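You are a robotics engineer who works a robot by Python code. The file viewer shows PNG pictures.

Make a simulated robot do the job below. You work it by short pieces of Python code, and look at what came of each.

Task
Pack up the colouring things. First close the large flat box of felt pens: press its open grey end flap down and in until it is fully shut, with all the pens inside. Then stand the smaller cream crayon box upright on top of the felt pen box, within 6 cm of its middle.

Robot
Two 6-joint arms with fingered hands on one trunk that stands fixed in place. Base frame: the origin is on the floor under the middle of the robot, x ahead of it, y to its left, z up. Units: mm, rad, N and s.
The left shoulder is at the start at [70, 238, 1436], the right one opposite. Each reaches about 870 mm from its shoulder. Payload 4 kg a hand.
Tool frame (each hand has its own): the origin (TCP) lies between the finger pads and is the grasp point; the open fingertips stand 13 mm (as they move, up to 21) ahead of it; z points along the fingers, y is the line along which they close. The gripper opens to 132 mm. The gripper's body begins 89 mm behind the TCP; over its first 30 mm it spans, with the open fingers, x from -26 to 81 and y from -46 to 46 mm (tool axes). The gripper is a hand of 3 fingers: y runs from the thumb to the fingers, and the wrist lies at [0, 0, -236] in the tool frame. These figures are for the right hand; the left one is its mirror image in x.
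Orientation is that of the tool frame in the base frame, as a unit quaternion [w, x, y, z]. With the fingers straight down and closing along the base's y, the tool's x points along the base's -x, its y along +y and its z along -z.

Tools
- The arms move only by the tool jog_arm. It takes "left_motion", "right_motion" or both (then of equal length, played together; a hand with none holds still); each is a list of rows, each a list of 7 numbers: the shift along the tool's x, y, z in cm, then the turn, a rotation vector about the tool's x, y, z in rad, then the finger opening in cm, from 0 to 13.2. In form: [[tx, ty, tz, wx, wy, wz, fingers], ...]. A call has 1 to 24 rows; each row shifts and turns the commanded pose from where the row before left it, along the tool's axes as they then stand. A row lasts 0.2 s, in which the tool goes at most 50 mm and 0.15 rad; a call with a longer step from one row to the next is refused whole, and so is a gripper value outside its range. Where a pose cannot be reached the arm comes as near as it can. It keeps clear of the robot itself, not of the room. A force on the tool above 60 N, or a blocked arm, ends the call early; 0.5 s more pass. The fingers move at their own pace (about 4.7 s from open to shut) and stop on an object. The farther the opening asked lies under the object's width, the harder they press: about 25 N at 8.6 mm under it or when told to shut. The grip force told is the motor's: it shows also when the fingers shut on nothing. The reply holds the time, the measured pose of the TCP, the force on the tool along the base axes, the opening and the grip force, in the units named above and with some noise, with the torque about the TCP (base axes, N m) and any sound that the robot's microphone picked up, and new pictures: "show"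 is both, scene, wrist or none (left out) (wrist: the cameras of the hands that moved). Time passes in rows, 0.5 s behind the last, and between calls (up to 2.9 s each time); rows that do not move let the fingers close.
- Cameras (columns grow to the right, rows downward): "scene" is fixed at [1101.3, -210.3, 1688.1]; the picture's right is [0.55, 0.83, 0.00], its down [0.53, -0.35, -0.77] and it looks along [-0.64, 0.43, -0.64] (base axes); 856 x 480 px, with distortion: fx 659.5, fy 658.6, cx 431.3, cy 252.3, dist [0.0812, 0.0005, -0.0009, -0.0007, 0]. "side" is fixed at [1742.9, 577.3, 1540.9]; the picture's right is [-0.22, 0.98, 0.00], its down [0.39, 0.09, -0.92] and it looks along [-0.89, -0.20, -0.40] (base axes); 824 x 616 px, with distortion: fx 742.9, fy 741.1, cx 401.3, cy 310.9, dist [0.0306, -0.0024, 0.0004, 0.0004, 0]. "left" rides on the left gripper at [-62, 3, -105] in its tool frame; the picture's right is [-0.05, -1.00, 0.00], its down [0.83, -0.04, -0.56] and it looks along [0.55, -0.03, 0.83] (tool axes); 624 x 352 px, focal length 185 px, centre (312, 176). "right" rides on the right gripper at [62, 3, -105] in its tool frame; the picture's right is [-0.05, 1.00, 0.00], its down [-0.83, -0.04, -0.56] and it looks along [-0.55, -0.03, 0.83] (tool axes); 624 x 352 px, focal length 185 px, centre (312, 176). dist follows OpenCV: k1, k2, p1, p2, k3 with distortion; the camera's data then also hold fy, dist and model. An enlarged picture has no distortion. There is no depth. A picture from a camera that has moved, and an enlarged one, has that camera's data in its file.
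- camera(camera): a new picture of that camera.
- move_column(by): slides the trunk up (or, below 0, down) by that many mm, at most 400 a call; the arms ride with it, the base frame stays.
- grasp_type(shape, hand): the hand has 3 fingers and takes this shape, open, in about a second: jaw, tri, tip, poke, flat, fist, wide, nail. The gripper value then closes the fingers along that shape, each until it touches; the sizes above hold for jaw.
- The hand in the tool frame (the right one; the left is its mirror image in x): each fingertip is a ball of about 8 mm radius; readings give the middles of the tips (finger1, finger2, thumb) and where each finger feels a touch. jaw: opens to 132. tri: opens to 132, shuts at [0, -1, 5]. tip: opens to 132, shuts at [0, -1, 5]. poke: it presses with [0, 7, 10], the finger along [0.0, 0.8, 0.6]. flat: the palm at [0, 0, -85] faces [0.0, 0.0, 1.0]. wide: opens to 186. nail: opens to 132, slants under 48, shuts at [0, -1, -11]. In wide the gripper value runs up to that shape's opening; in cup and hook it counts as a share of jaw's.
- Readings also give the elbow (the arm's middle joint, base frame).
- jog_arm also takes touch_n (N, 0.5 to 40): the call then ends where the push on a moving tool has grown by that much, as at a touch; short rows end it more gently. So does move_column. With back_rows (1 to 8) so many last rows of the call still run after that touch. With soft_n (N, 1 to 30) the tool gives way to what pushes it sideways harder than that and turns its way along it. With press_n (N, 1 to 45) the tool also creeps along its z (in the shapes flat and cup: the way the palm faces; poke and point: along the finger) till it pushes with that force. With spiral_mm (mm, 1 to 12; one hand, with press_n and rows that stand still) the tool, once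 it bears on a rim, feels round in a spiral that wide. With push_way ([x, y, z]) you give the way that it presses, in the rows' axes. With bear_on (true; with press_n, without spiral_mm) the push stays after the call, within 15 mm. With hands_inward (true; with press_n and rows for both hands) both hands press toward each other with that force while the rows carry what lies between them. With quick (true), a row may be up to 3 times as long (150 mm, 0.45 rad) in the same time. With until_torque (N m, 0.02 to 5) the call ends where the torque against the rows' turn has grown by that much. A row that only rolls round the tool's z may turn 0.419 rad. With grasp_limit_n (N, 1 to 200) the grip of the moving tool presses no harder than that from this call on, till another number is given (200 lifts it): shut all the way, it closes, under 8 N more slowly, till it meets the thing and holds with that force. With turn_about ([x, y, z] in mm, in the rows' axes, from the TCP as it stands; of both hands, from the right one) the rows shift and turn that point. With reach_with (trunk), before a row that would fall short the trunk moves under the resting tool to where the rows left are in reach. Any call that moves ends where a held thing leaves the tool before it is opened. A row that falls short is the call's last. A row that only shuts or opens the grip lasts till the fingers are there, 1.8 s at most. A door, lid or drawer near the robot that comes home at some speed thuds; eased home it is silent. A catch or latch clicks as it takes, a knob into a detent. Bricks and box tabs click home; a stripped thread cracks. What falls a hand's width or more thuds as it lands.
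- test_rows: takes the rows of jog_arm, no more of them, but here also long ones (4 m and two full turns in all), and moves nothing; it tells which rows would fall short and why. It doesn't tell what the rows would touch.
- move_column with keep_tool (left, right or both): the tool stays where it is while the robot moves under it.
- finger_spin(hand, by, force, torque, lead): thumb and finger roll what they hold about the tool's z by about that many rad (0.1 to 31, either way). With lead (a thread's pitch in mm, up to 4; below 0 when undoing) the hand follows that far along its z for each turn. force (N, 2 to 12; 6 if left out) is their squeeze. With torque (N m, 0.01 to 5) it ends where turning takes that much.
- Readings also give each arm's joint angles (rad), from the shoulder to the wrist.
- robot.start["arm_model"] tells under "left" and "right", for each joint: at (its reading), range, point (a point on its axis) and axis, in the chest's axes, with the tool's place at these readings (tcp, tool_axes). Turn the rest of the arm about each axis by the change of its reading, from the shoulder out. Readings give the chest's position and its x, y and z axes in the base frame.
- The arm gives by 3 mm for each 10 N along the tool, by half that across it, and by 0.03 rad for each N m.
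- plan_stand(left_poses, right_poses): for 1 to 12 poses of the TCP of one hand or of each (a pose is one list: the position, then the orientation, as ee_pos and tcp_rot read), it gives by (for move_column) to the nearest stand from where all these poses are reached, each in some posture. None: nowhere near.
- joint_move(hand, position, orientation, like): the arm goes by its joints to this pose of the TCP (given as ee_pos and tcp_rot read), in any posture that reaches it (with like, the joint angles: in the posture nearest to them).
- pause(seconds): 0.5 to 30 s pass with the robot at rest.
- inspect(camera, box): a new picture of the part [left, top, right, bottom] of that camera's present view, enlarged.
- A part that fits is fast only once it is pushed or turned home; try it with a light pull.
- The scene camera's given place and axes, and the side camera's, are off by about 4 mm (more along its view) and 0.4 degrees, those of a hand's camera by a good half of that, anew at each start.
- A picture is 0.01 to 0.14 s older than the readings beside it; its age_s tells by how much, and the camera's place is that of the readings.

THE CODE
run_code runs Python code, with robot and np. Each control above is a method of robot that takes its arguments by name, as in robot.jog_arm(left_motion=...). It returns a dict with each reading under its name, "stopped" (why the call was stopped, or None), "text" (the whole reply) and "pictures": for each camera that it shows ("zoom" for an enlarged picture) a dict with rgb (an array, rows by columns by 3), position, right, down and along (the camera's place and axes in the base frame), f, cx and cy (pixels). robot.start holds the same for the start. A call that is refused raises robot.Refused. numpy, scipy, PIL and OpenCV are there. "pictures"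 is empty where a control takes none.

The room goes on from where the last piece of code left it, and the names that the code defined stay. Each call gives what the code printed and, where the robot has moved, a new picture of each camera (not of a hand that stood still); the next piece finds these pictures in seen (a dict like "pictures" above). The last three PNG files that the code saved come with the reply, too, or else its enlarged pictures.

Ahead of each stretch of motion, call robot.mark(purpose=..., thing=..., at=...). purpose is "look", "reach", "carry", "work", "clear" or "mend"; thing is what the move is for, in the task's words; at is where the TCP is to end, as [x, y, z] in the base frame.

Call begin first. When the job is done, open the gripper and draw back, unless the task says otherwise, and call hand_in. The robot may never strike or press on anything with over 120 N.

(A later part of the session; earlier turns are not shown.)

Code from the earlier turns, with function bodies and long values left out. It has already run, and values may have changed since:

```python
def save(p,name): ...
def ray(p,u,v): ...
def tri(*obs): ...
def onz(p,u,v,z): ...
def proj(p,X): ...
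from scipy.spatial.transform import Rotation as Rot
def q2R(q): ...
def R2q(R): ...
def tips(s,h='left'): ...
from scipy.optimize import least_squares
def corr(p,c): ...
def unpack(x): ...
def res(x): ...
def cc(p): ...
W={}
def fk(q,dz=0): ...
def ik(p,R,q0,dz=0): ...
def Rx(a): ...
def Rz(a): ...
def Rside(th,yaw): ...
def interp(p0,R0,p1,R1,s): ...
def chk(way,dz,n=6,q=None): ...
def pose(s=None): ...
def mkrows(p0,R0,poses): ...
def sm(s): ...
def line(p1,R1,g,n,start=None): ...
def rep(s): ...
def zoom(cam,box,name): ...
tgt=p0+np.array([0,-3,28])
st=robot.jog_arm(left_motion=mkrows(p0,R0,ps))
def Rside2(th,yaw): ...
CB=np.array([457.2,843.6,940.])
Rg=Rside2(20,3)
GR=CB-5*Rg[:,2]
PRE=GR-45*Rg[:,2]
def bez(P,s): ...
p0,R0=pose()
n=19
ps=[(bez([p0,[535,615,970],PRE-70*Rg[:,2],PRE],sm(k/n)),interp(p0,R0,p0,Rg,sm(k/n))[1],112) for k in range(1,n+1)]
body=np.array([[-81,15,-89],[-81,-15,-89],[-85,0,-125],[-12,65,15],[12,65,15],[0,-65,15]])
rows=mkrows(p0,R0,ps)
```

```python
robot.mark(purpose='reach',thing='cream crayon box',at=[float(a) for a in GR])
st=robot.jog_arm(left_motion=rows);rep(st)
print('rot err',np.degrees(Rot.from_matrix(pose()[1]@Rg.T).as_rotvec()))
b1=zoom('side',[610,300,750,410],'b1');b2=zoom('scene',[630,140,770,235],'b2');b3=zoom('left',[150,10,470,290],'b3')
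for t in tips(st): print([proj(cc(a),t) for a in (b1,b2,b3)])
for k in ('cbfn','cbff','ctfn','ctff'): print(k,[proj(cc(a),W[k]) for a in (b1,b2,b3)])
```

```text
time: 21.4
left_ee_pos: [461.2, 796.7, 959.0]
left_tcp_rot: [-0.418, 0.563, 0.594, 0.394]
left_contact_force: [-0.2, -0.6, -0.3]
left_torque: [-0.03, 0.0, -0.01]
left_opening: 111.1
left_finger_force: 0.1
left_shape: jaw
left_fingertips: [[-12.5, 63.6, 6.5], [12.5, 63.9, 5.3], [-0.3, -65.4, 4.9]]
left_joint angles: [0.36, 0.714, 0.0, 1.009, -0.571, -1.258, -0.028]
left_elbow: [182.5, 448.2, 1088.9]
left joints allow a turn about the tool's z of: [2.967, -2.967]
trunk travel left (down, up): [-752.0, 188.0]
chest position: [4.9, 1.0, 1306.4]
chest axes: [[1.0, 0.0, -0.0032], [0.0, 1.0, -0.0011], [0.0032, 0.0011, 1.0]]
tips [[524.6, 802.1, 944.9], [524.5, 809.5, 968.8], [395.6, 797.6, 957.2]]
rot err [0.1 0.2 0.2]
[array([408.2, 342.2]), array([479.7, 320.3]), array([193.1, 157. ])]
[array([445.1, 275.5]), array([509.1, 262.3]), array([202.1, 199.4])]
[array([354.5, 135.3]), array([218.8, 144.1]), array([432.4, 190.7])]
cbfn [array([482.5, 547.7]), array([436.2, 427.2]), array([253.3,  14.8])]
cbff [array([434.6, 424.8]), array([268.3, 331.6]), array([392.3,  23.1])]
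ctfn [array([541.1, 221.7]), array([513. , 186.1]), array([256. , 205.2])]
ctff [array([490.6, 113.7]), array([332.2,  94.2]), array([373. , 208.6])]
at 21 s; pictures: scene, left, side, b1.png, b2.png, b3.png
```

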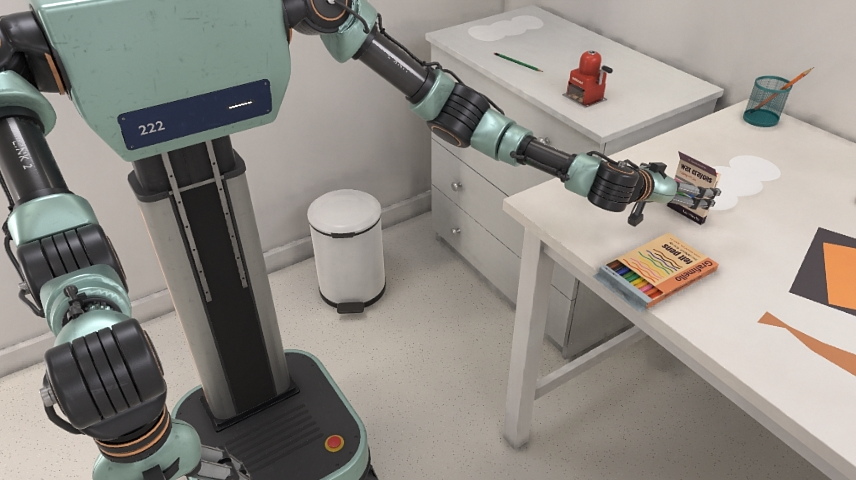

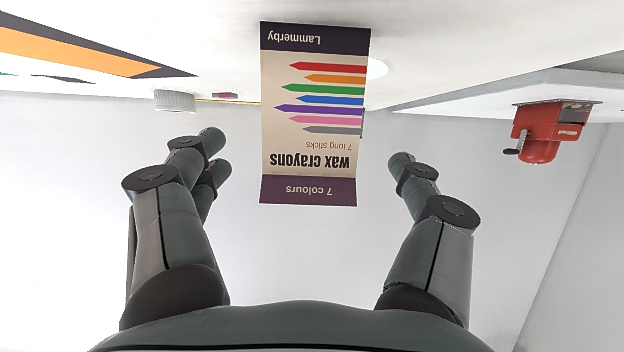

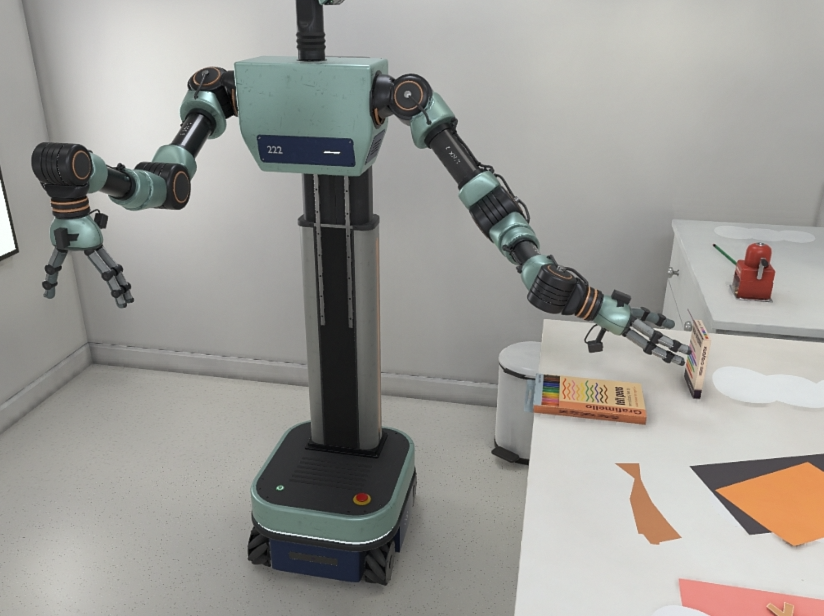

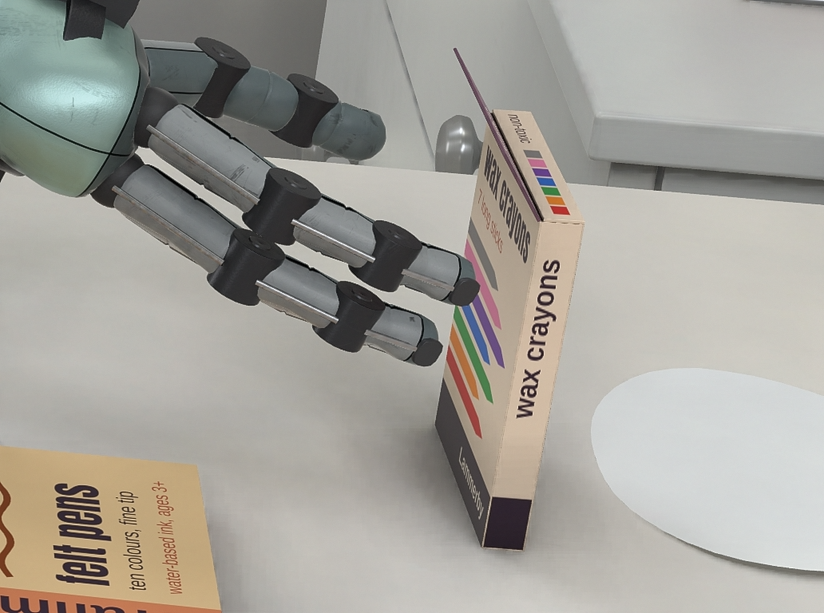

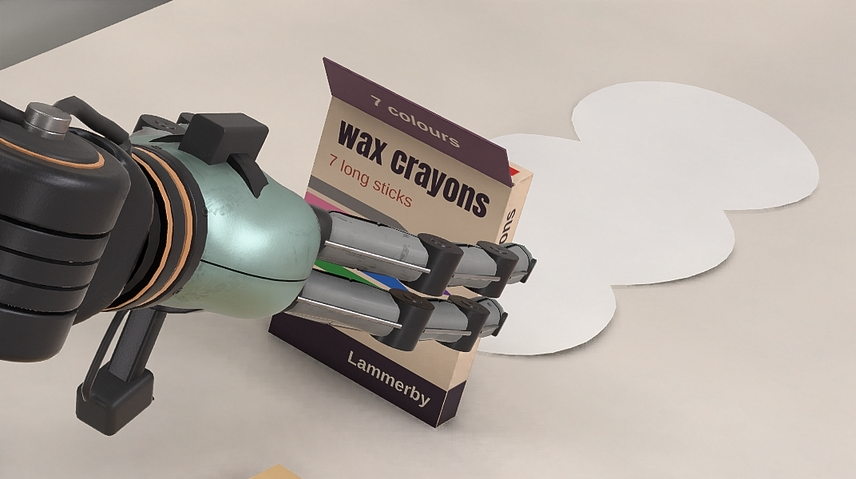

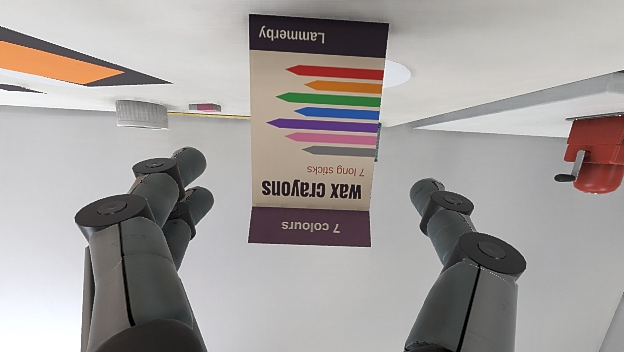

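```python
CB=np.array([457.9,842.4,940.]);GR=CB-5*Rg[:,2]
st=robot.jog_arm(left_motion=line(GR,Rg,99,7));rep(st)
print('rot err',np.degrees(Rot.from_matrix(pose()[1]@Rg.T).as_rotvec()),GR)
b1=zoom('side',[640,315,750,405],'b1');b2=zoom('scene',[630,140,770,235],'b2');b3=zoom('left',[150,0,470,280],'b3')
for t in tips(st): print([proj(cc(a),t) for a in (b1,b2,b3)])
```

```text
time: 23.2
left_ee_pos: [458.4, 839.1, 940.7]
left_tcp_rot: [-0.419, 0.563, 0.594, 0.394]
left_contact_force: [0.1, 0.3, -0.2]
left_torque: [-0.04, -0.01, -0.01]
left_opening: 97.3
left_finger_force: 0.0
left_shape: jaw
left_fingertips: [[-11.6, 56.7, 4.9], [11.6, 56.8, 5.9], [0.3, -57.9, 3.9]]
left_joint angles: [0.501, 0.712, 0.0, 0.71, -0.658, -1.063, 0.033]
left_elbow: [212.2, 447.9, 1103.7]
left joints allow a turn about the tool's z of: [2.967, -2.967]
trunk travel left (down, up): [-752.0, 188.0]
chest position: [5.0, 1.1, 1306.4]
chest axes: [[1.0, 0.0, -0.0032], [0.0, 1.0, -0.0011], [0.0032, 0.0011, 1.0]]
tips [[514.9, 843.0, 927.9], [514.6, 851.8, 949.4], [400.4, 839.6, 939.9]]
rot err [0.2 0.2 0.2] [458.1 837.7 941.7]
[array([459.9, 374.5]), array([516.9, 310.1]), array([206.8, 176.8])]
[array([510.2, 302.6]), array([545.9, 257.2]), array([215.5, 213.8])]
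[array([393.6, 141.9]), array([289.3, 154.4]), array([419.2, 208.4])]
at 23 s; pictures: scene, left, side, b1.png, b2.png, b3.png
```

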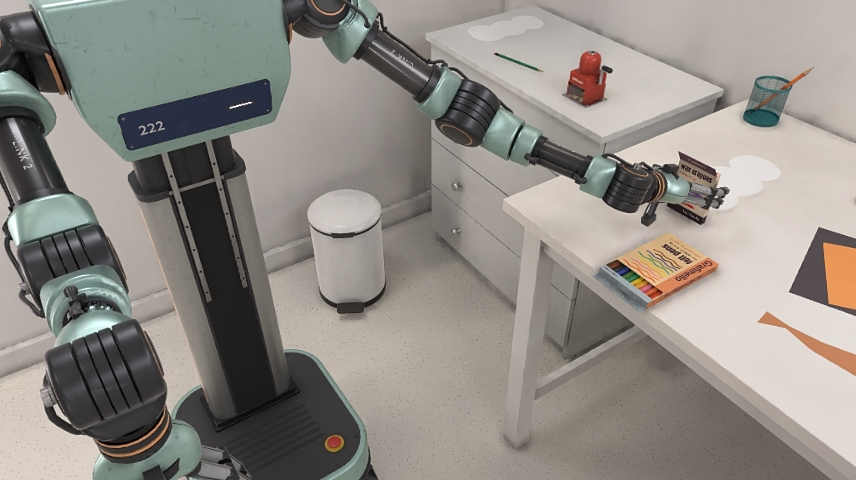

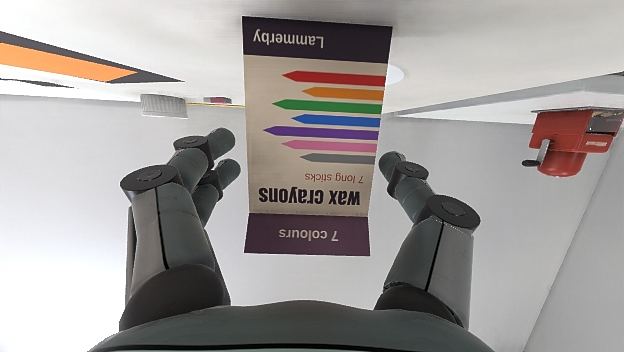

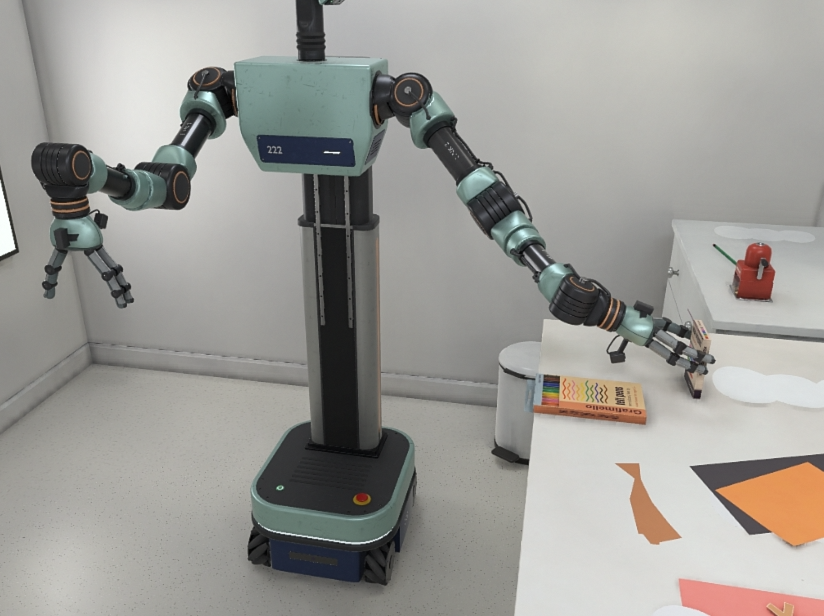

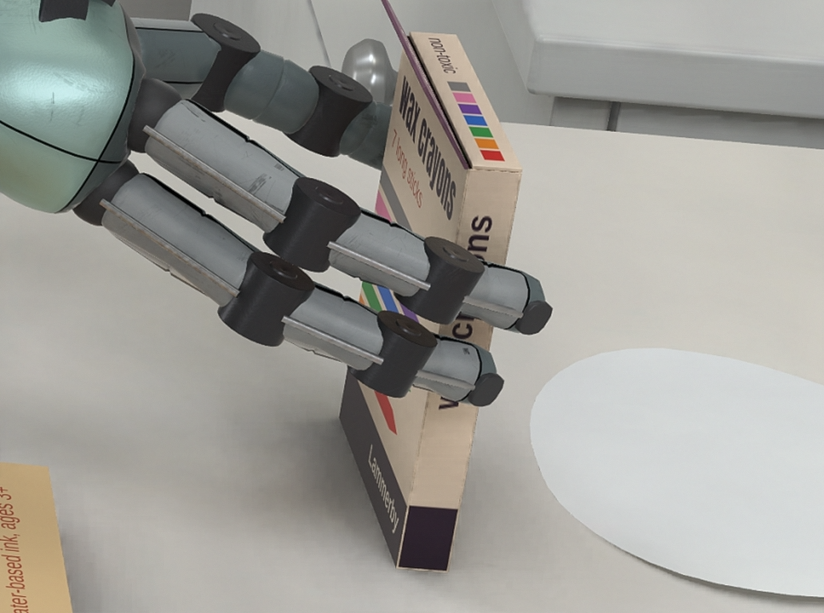

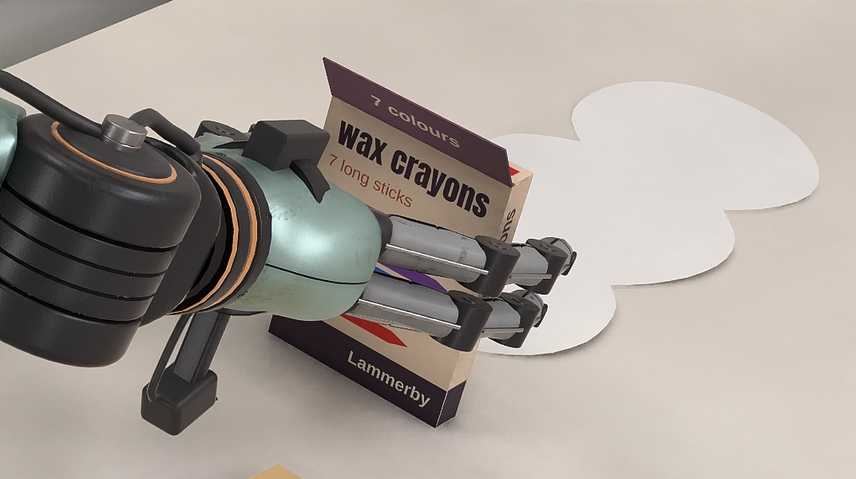

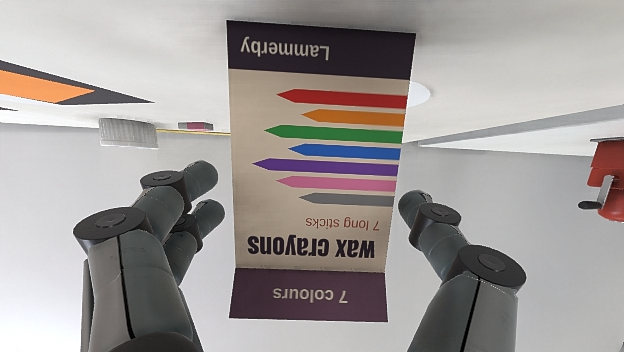

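```python
p0,R0=pose()
def totool(z,s):
    p,R=pose(s);q=dict(z);q['position']=R.T@(np.array(z['position'])-p)
    for k in('right','down','along'): q[k]=R.T@np.array(z[k])
    return q
def boxfit(z,uv,shift=-2.1):
    c=totool(cc(z),st);c['position']=c['position']-shift*c['right']
    R0=pose()[1]
    L=np.array([[42,0,0],[-42,0,0],[42,0,116.6],[-42,0,116.6]])
    def f(x):
        Rb=Rot.from_rotvec(np.radians(x[3:])).as_matrix()
        return np.concatenate([proj(c,R0.T@(x[:3]+Rb@l))-np.array(u) for l,u in zip(L,uv)])
    s=least_squares(f,[0,0,-80,0,0,3]);return s.x,s.fun,[proj(c,t) for t in st['left_fingertips']]
print(boxfit(b3,[(226,20),(416,33),(235,268),(385,273)]))
c1=zoom('left',[180,110,440,210],'c1')
```

```text
(array([ -1.2,  -2.4, -80.9,   0.3,  -0.1,   2.7]), array([-0.1,  0.1,  0.1,  0.1, -0.1, -0.1,  0.1, -0.1]), [array([202.7, 176.8]), array([211.8, 213.8]), array([415.4, 208.4])])
at 23 s; pictures: c1.png
```

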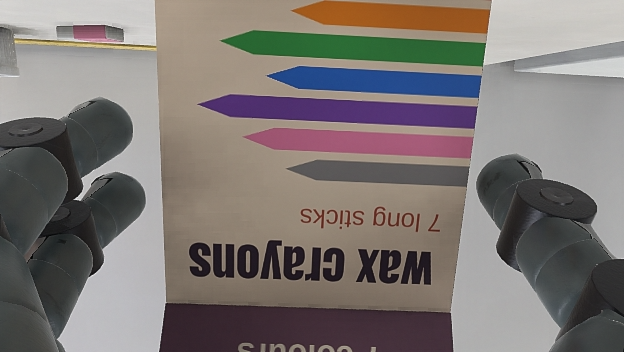

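```python
p0,R0=pose();d=np.array([-1.0,-1.4,0])
ps=[(p0+d*0.6,R0,92),(p0+d,R0,74)]+[(p0+d,R0,74)]*5
st=robot.jog_arm(left_motion=mkrows(p0,R0,ps),grasp_limit_n=7);rep(st)
b1=zoom('side',[640,315,750,405],'b1');b2=zoom('scene',[630,140,770,235],'b2');b3=zoom('left',[150,0,470,280],'b3')
```

```text
time: 25.3
left_ee_pos: [457.4, 837.9, 938.8]
left_tcp_rot: [-0.418, 0.563, 0.594, 0.395]
left_contact_force: [-0.2, -0.2, -0.9]
left_mean force: [0.27, -0.08, 0.23]
left_torque: [0.0, 0.0, 0.04]
left_opening: 78.0
left_finger_force: 6.8
left_shape: jaw
left_fingertips: [[-12.4, 45.7, 5.0], [12.2, 46.3, 5.6], [0.2, -50.2, 4.8]]
left_touch: [[-11.9, 40.1, 5.0], [12.0, 40.7, 5.8], [-0.2, -43.6, 3.4]]
left_joint angles: [0.492, 0.71, 0.0, 0.721, -0.654, -1.068, 0.033]
left_elbow: [210.8, 449.8, 1108.2]
left joints allow a turn about the tool's z of: [2.967, -2.967]
trunk travel left (down, up): [-752.0, 188.0]
chest position: [5.0, 1.1, 1306.4]
chest axes: [[1.0, 0.0, -0.0032], [0.0, 1.0, -0.0011], [0.0032, 0.0011, 1.0]]
tips [[503.0, 840.9, 925.4], [503.1, 849.8, 948.3], [407.0, 839.7, 937.4]]
at 25 s; pictures: scene, left, side, b1.png, b2.png, b3.png
```

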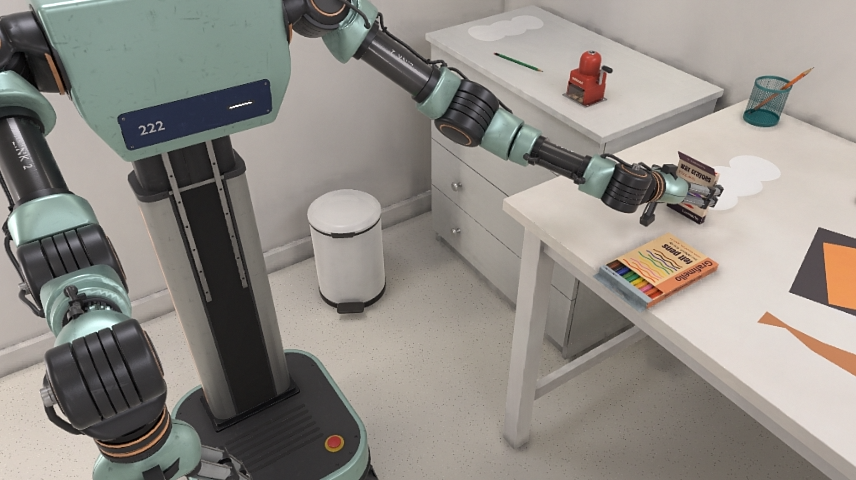

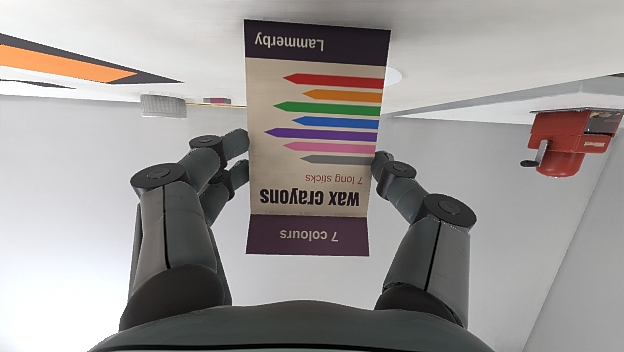

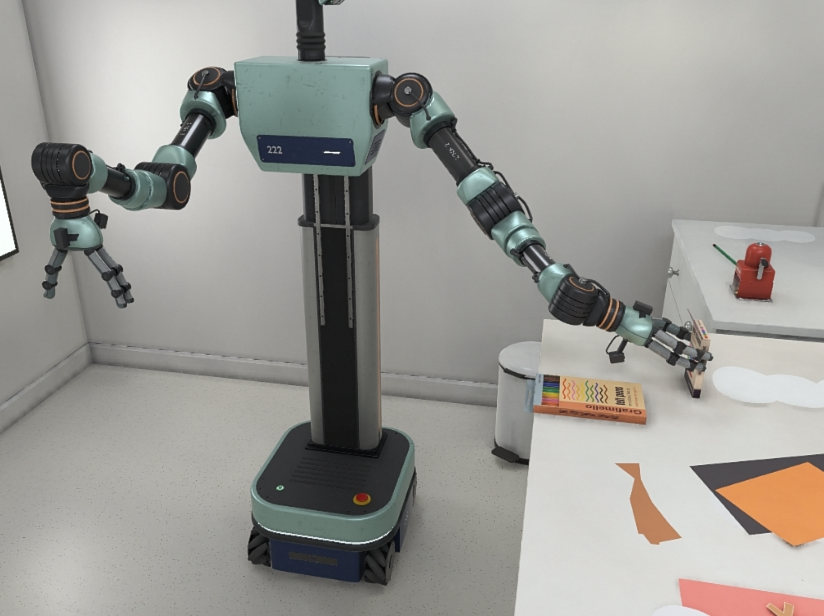

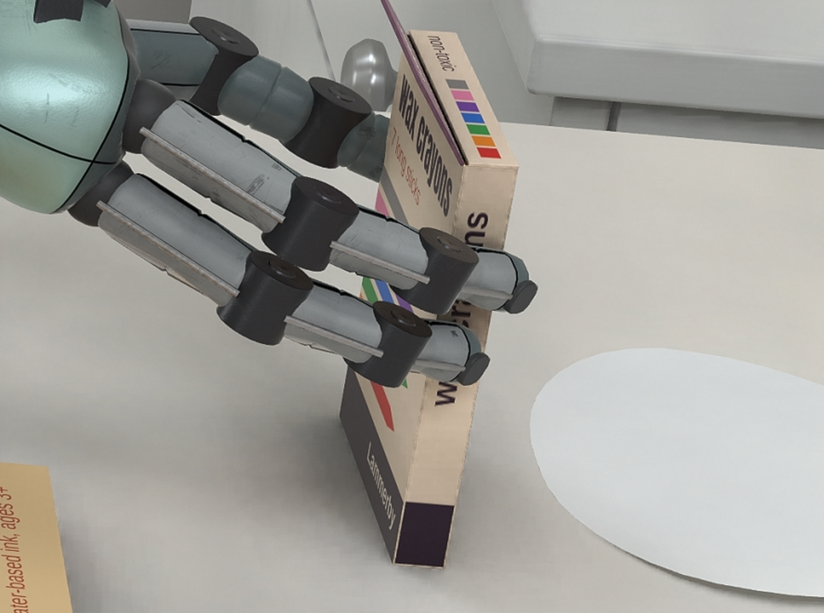

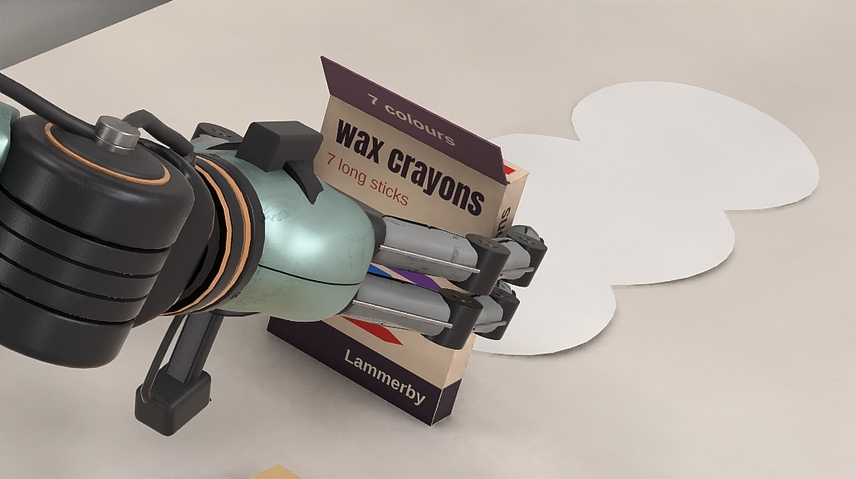

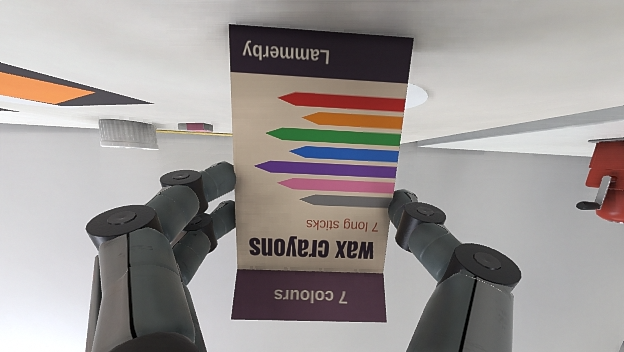

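```python
print(boxfit(b3,[(229,24),(413,37),(237,269),(384,274)])[0])
PICK=pose()
robot.mark(purpose='carry',thing='cream crayon box',at=[552,654,955])
p0,R0=pose();n=15
ps=[(bez([p0,p0+[0,0,60],[552,654,1005],[552,654,965]],sm(k/n)),R0,74) for k in range(1,n+1)]
rows=mkrows(p0,R0,ps);print(robot.test_rows(left_motion=rows)['text'])
st=robot.jog_arm(left_motion=rows);rep(st)
print('rot change',np.degrees(Rot.from_matrix(pose()[1]@R0.T).as_rotvec()))
b1=zoom('side',[510,300,680,430],'b1');b2=zoom('scene',[570,180,760,320],'b2');b3=zoom('left',[150,0,470,280],'b3')
```

```text
[ -2.6  -1.5 -78.4   1.1  -0.    2.4]
every row is in reach
left fingertips at the last pose, as now bent (base frame): [[597.0, 656.0, 954.0], [596.0, 665.0, 976.0], [501.0, 654.0, 966.0]]
time: 28.6
left_ee_pos: [550.2, 651.2, 966.7]
left_tcp_rot: [-0.417, 0.565, 0.593, 0.394]
left_contact_force: [0.4, -0.4, -0.5]
left_torque: [-0.03, 0.0, -0.02]
left_opening: 77.9
left_finger_force: 7.0
left_shape: jaw
left_fingertips: [[-12.4, 45.7, 5.0], [12.2, 46.3, 5.6], [0.2, -50.2, 4.8]]
left_touch: [[-11.9, 39.0, 4.8], [12.1, 40.1, 6.3], [-0.2, -43.7, 2.4]]
left_joint angles: [0.548, 0.384, 0.0, 1.021, -0.89, -1.445, -0.079]
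left_elbow: [251.7, 357.7, 1070.5]
left joints allow a turn about the tool's z of: [2.793, -2.967]
trunk travel left (down, up): [-752.0, 188.0]
chest position: [5.3, 0.6, 1306.4]
chest axes: [[1.0, 0.0, -0.0034], [0.0, 1.0, -0.0008], [0.0034, 0.0008, 1.0]]
tips [[595.8, 654.0, 953.2], [596.0, 663.0, 976.1], [499.8, 653.2, 965.4]]
rot change [-0.2  0.1 -0.2]
at 29 s; pictures: scene, left, side, b1.png, b2.png, b3.png
```

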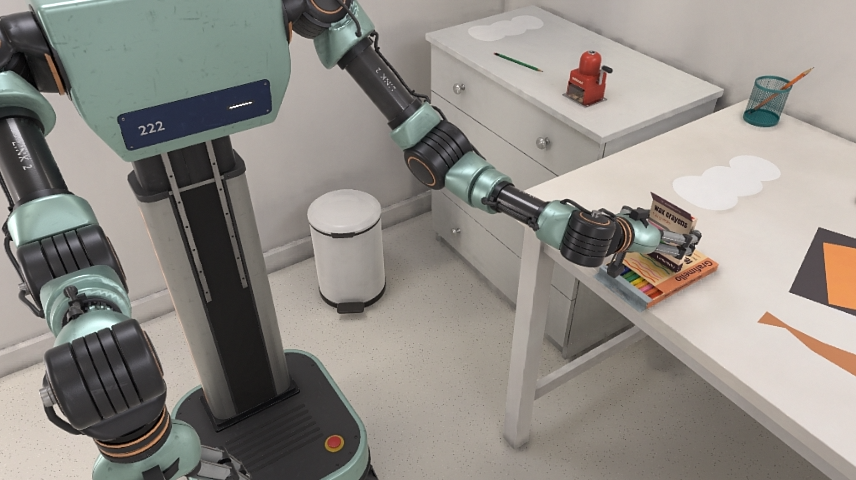

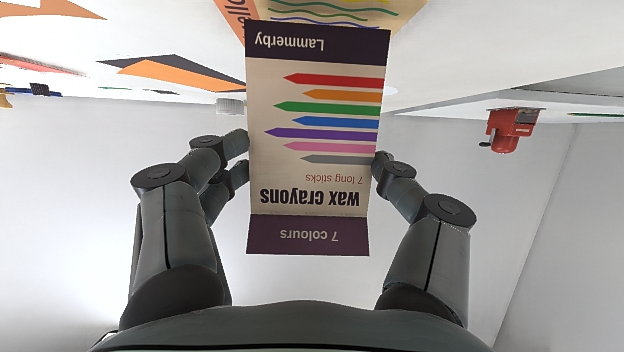

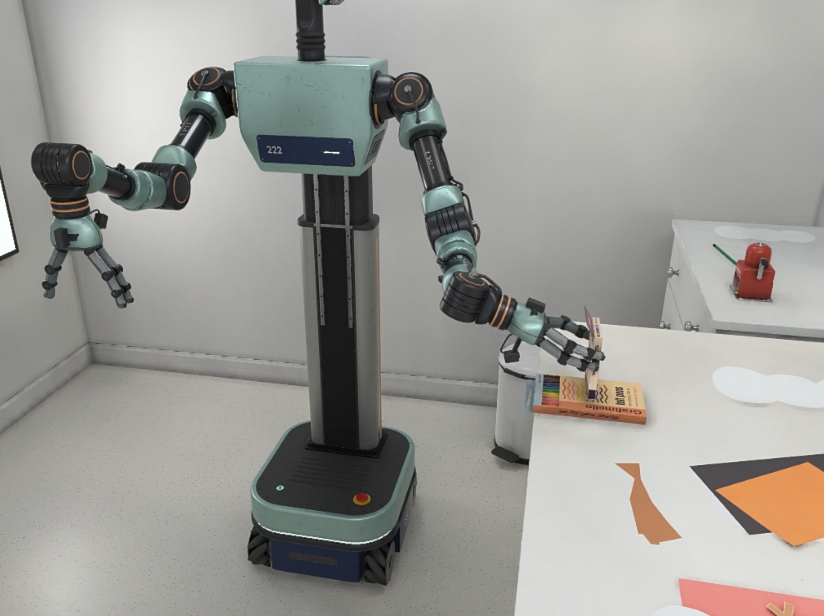

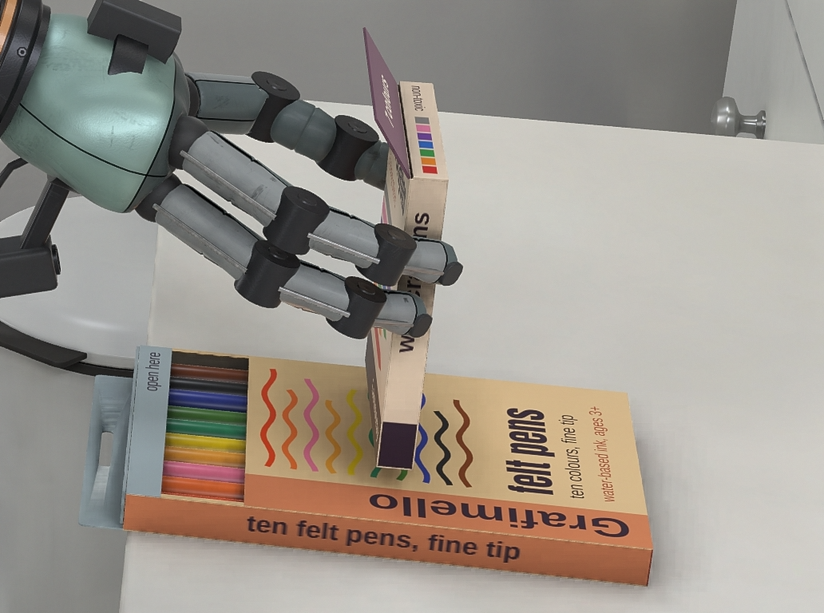

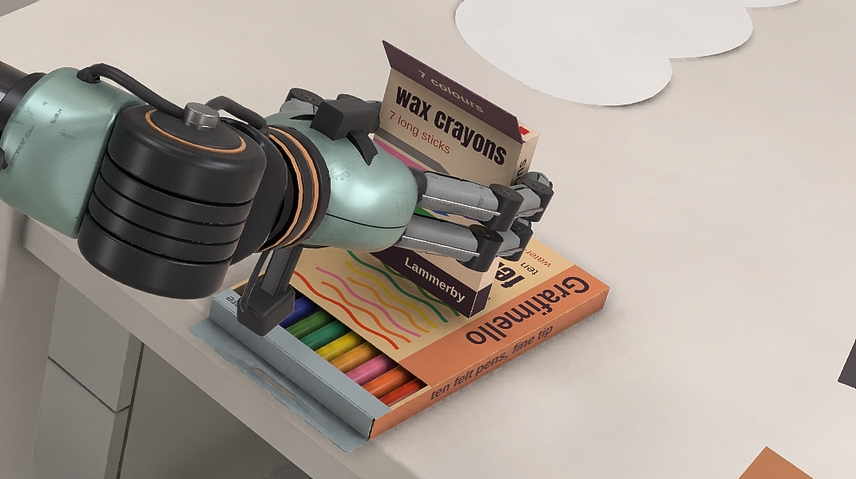

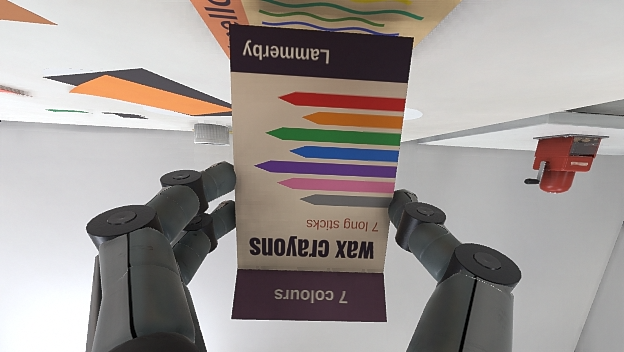

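```python
def T(u1,u2): return tri((cc(b1),*u1),(cc(b2),*u2))
for k,u1,u2 in (('top back',(448,180),(539,135)),('bot back',(412,468),(486,306)),('top front',(412,178),(523,143)),('bot front',(378,466),(471,316)),('pen near closed',(653,549),(609,288)),('pen near hinge',(126,495),(374,420))):
    print(k,T(u1,u2))
cs=[onz(cc(b1),u,v,876.7) for u,v in ((653,549),(126,495),(139,347),(627,392))];print(cs,np.mean(cs,0))
```

```text
top back (array([ 589.5,  666.1, 1005.2]), [0.5, 0.5])
bot back (array([590. , 666.2, 889.9]), [0.7, 0.7])
top front (array([ 589.6,  653.9, 1005. ]), [0.2, 0.2])
bot front (array([590.5, 654. , 889.3]), [0.5, 0.5])
pen near closed (array([607.7, 750.4, 876.5]), [0.4, 0.4])
pen near hinge (array([608.3, 564.6, 875.3]), [0.1, 0.1])
[array([607.4, 750.6, 876.7]), array([610.5, 564.7, 876.7]), array([494.6, 563.5, 876.7]), array([490.5, 749.8, 876.7])] [550.8 657.2 876.7]
at 29 s; pictures: none, as the robot has not moved
```

```python
p0,R0=pose()
zs=np.cumsum([2.5,3,2.5,1.5,1,.7,.7,.7,.7,.7,.7,.7,.7])
ps=[(p0+np.array([min(2,z/4),0,-z]),R0,74) for z in zs]
st=robot.jog_arm(left_motion=mkrows(p0,R0,ps),touch_n=2);rep(st)
b1=zoom('side',[510,300,680,430],'b1');b2=zoom('scene',[570,180,760,320],'b2');b3=zoom('left',[150,0,470,280],'b3')
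```

```text
time: 31.1
left_ee_pos: [552.7, 652.3, 955.5]
left_tcp_rot: [-0.417, 0.565, 0.593, 0.394]
left_contact_force: [0.4, -0.4, 0.1]
left_torque: [-0.01, -0.01, 0.0]
left_opening: 77.9
left_finger_force: 6.9
left_shape: jaw
left_fingertips: [[-12.4, 45.7, 5.0], [12.2, 46.3, 5.6], [0.2, -50.2, 4.8]]
left_touch: [[-12.5, 40.2, 5.2], [12.2, 39.7, 5.7], [0.0, -43.3, 2.8]]
left_joint angles: [0.564, 0.375, 0.0, 0.963, -0.904, -1.419, -0.045]
left_elbow: [255.8, 353.0, 1068.9]
left joints allow a turn about the tool's z of: [2.967, -2.967]
trunk travel left (down, up): [-752.0, 188.0]
chest position: [5.3, 0.5, 1306.4]
chest axes: [[1.0, 0.0, -0.0034], [0.0, 1.0, -0.0007], [0.0034, 0.0007, 1.0]]
stopped in row 10 (left hand): the force on the tool changed by as much as was asked; the commanded pose now lies on the row's line, as far along as the tool got
tips [[598.3, 655.1, 942.0], [598.5, 664.1, 964.9], [502.3, 654.3, 954.2]]
at 31 s; pictures: scene, left, side, b1.png, b2.png, b3.png
```

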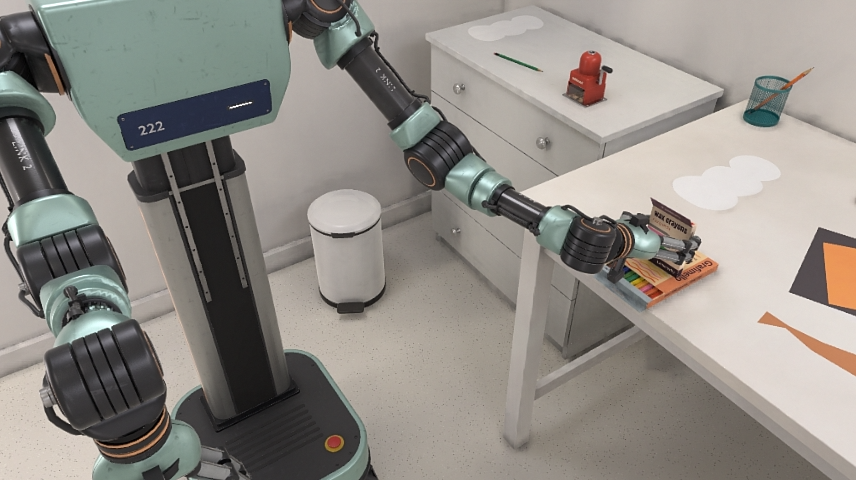

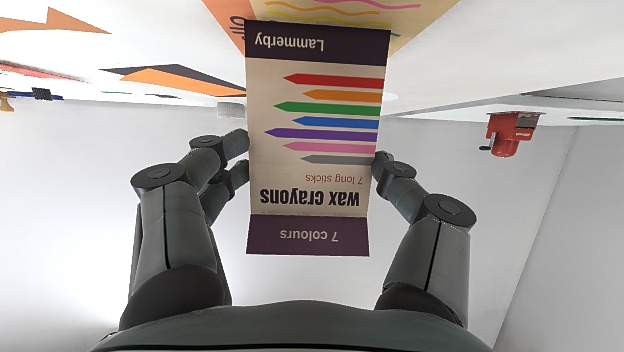

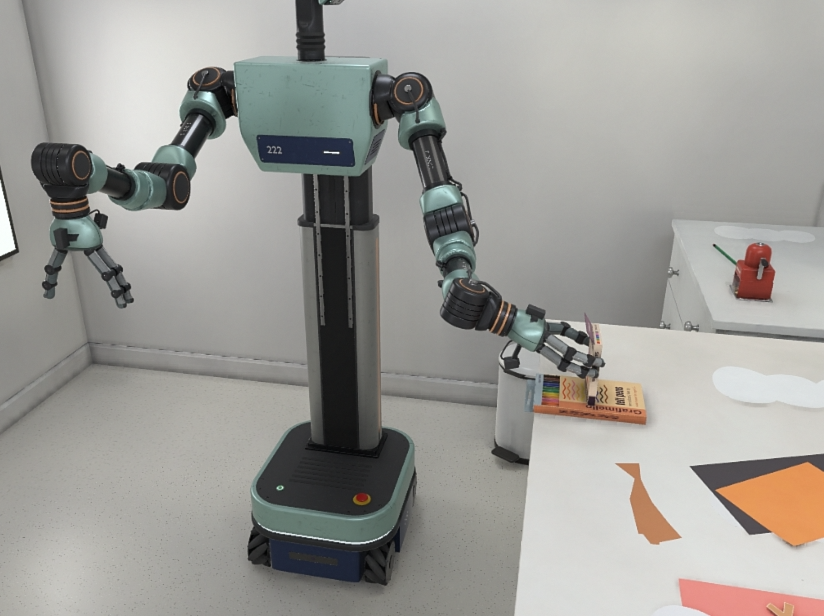

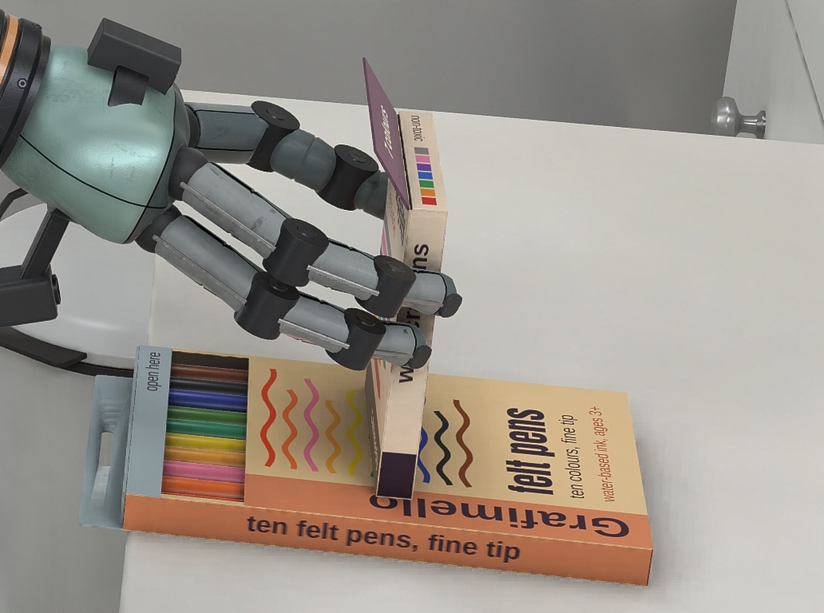

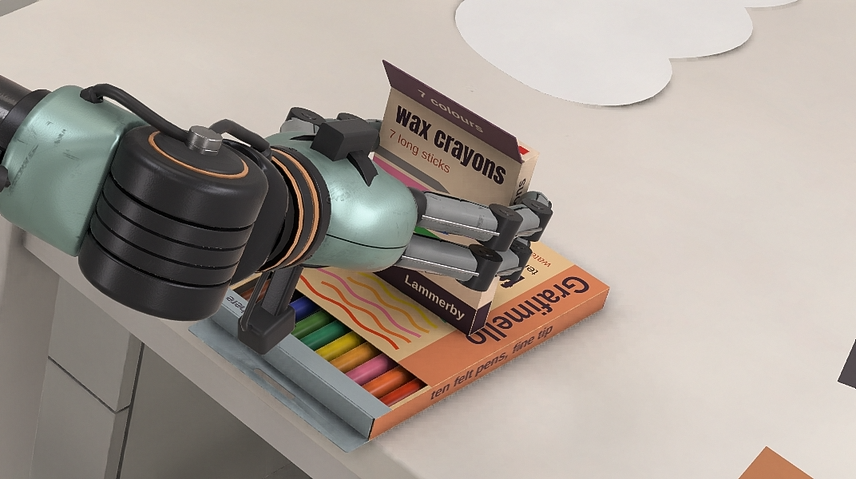

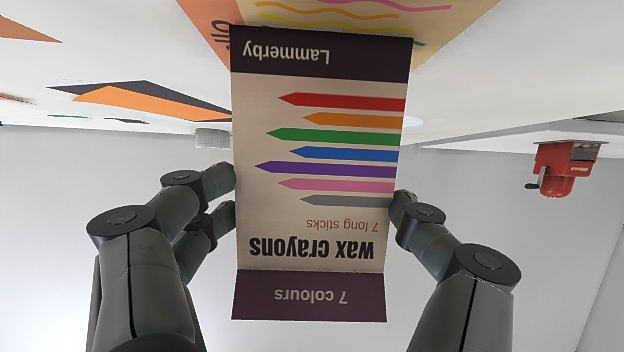

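```python
p0,R0=pose()
BACK=p0-130*R0[:,2]+np.array([0,0,15])
robot.mark(purpose='clear',thing='cream crayon box',at=[float(a) for a in BACK])
st=robot.jog_arm(left_motion=[[0,0,0,0,0,0,g] for g in (8.6,9.2,11.4)]);rep(st)
b1=zoom('side',[510,300,680,430],'b1');b3=zoom('left',[150,0,470,280],'b3')
```

```text
time: 33.3
left_ee_pos: [552.8, 652.0, 955.3]
left_tcp_rot: [-0.416, 0.565, 0.593, 0.394]
left_contact_force: [0.6, -0.1, 0.6]
left_mean force: [-0.01, -0.02, 0.08]
left_torque: [0.0, -0.01, -0.03]
left_opening: 112.8
left_finger_force: 0.1
left_shape: jaw
left_fingertips: [[-12.1, 64.6, 5.0], [12.9, 64.9, 5.0], [-0.1, -66.7, 3.3]]
left_joint angles: [0.565, 0.375, 0.0, 0.962, -0.906, -1.417, -0.045]
left_elbow: [255.8, 353.0, 1068.9]
left joints allow a turn about the tool's z of: [2.967, -2.967]
trunk travel left (down, up): [-752.0, 188.0]
chest position: [5.3, 0.5, 1306.4]
chest axes: [[1.0, 0.0, -0.0034], [0.0, 1.0, -0.0007], [0.0034, 0.0007, 1.0]]
tips [[617.3, 655.8, 942.0], [617.2, 664.4, 965.5], [486.0, 651.7, 954.3]]
at 33 s; pictures: scene, left, side, b1.png, b3.png
```

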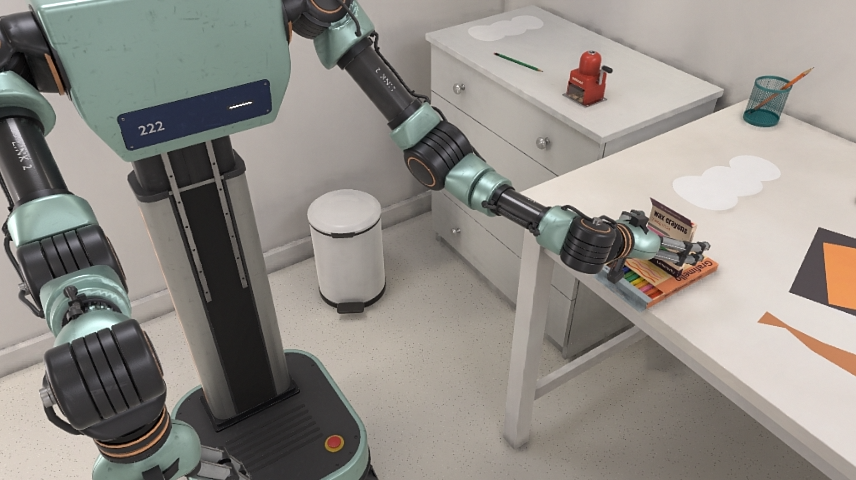

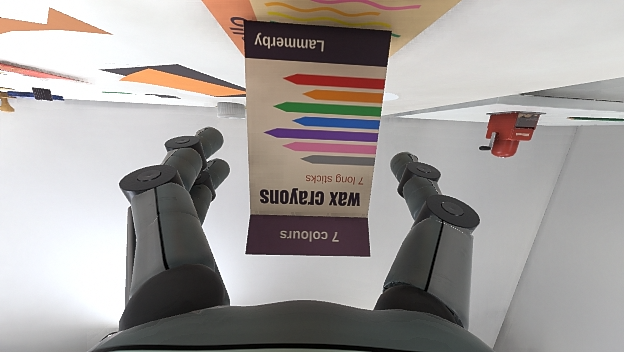

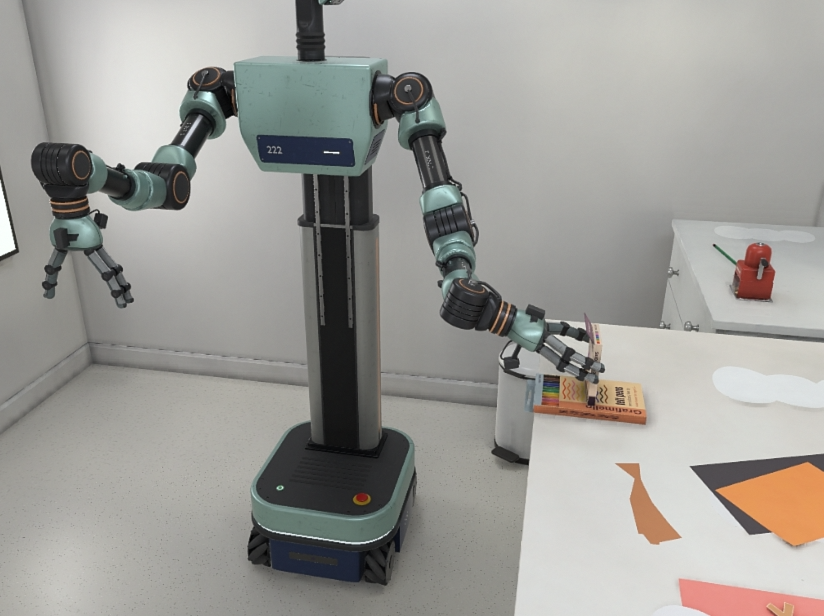

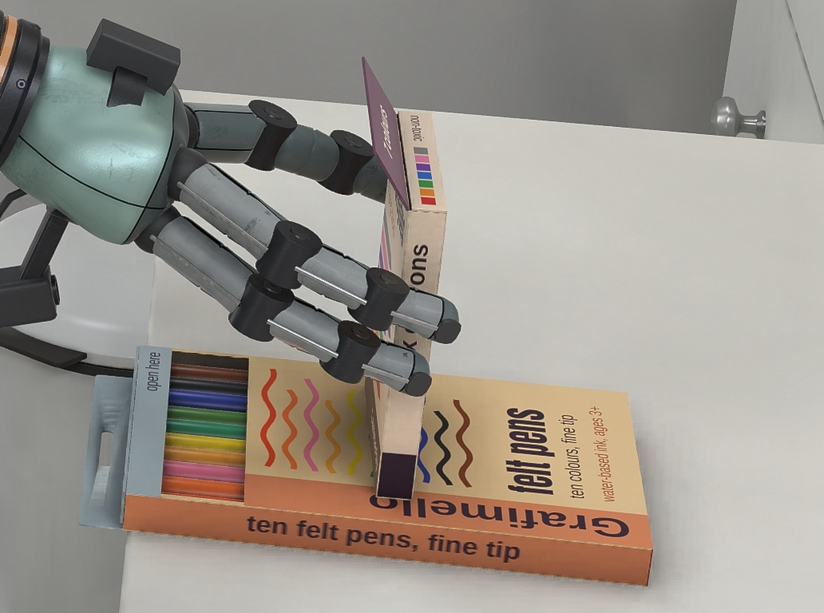

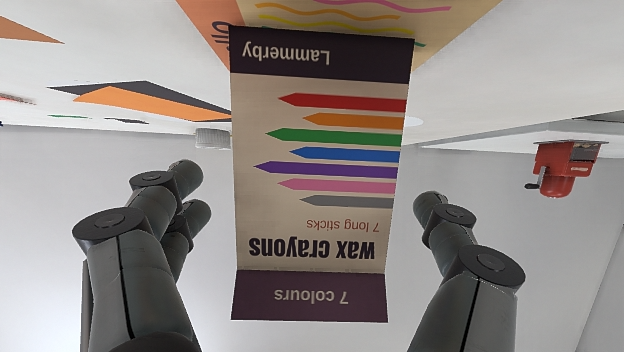

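```python
rows=line(BACK,pose()[1],132,9)
t=robot.test_rows(left_motion=rows)['text'];print(t)
if 'every row is in reach' in t:
    st=robot.jog_arm(left_motion=rows);rep(st)
b1=zoom('side',[510,300,680,430],'b1');b2=zoom('scene',[570,180,760,320],'b2');b4=zoom('scene',[580,255,680,321],'b4')
```

```text
every row is in reach
left fingertips at the last pose, as now bent (base frame): [[624.0, 535.0, 1002.0], [623.0, 543.0, 1024.0], [492.0, 531.0, 1013.0]]
time: 36.0
left_ee_pos: [558.9, 530.9, 1015.4]
left_tcp_rot: [-0.416, 0.565, 0.593, 0.394]
left_contact_force: [0.4, -0.6, -0.2]
left_torque: [0.01, 0.0, -0.03]
left_opening: 131.9
left_finger_force: 0.0
left_shape: jaw
left_fingertips: [[-11.3, 74.2, 5.3], [11.6, 74.5, 4.7], [-0.1, -75.9, 3.8]]
left_joint angles: [0.525, 0.164, 0.0, 1.295, -1.087, -1.662, -0.237]
left_elbow: [252.5, 289.9, 1048.5]
left joints allow a turn about the tool's z of: [2.618, -3.142]
trunk travel left (down, up): [-752.0, 188.0]
chest position: [4.6, -0.3, 1305.2]
chest axes: [[1.0, 0.0, -0.0034], [0.0, 1.0, -0.0003], [0.0034, 0.0003, 1.0]]
tips [[632.9, 535.7, 1002.8], [632.9, 543.0, 1024.5], [482.9, 530.6, 1014.2]]
at 36 s; pictures: scene, left, side, b1.png, b2.png, b4.png
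```

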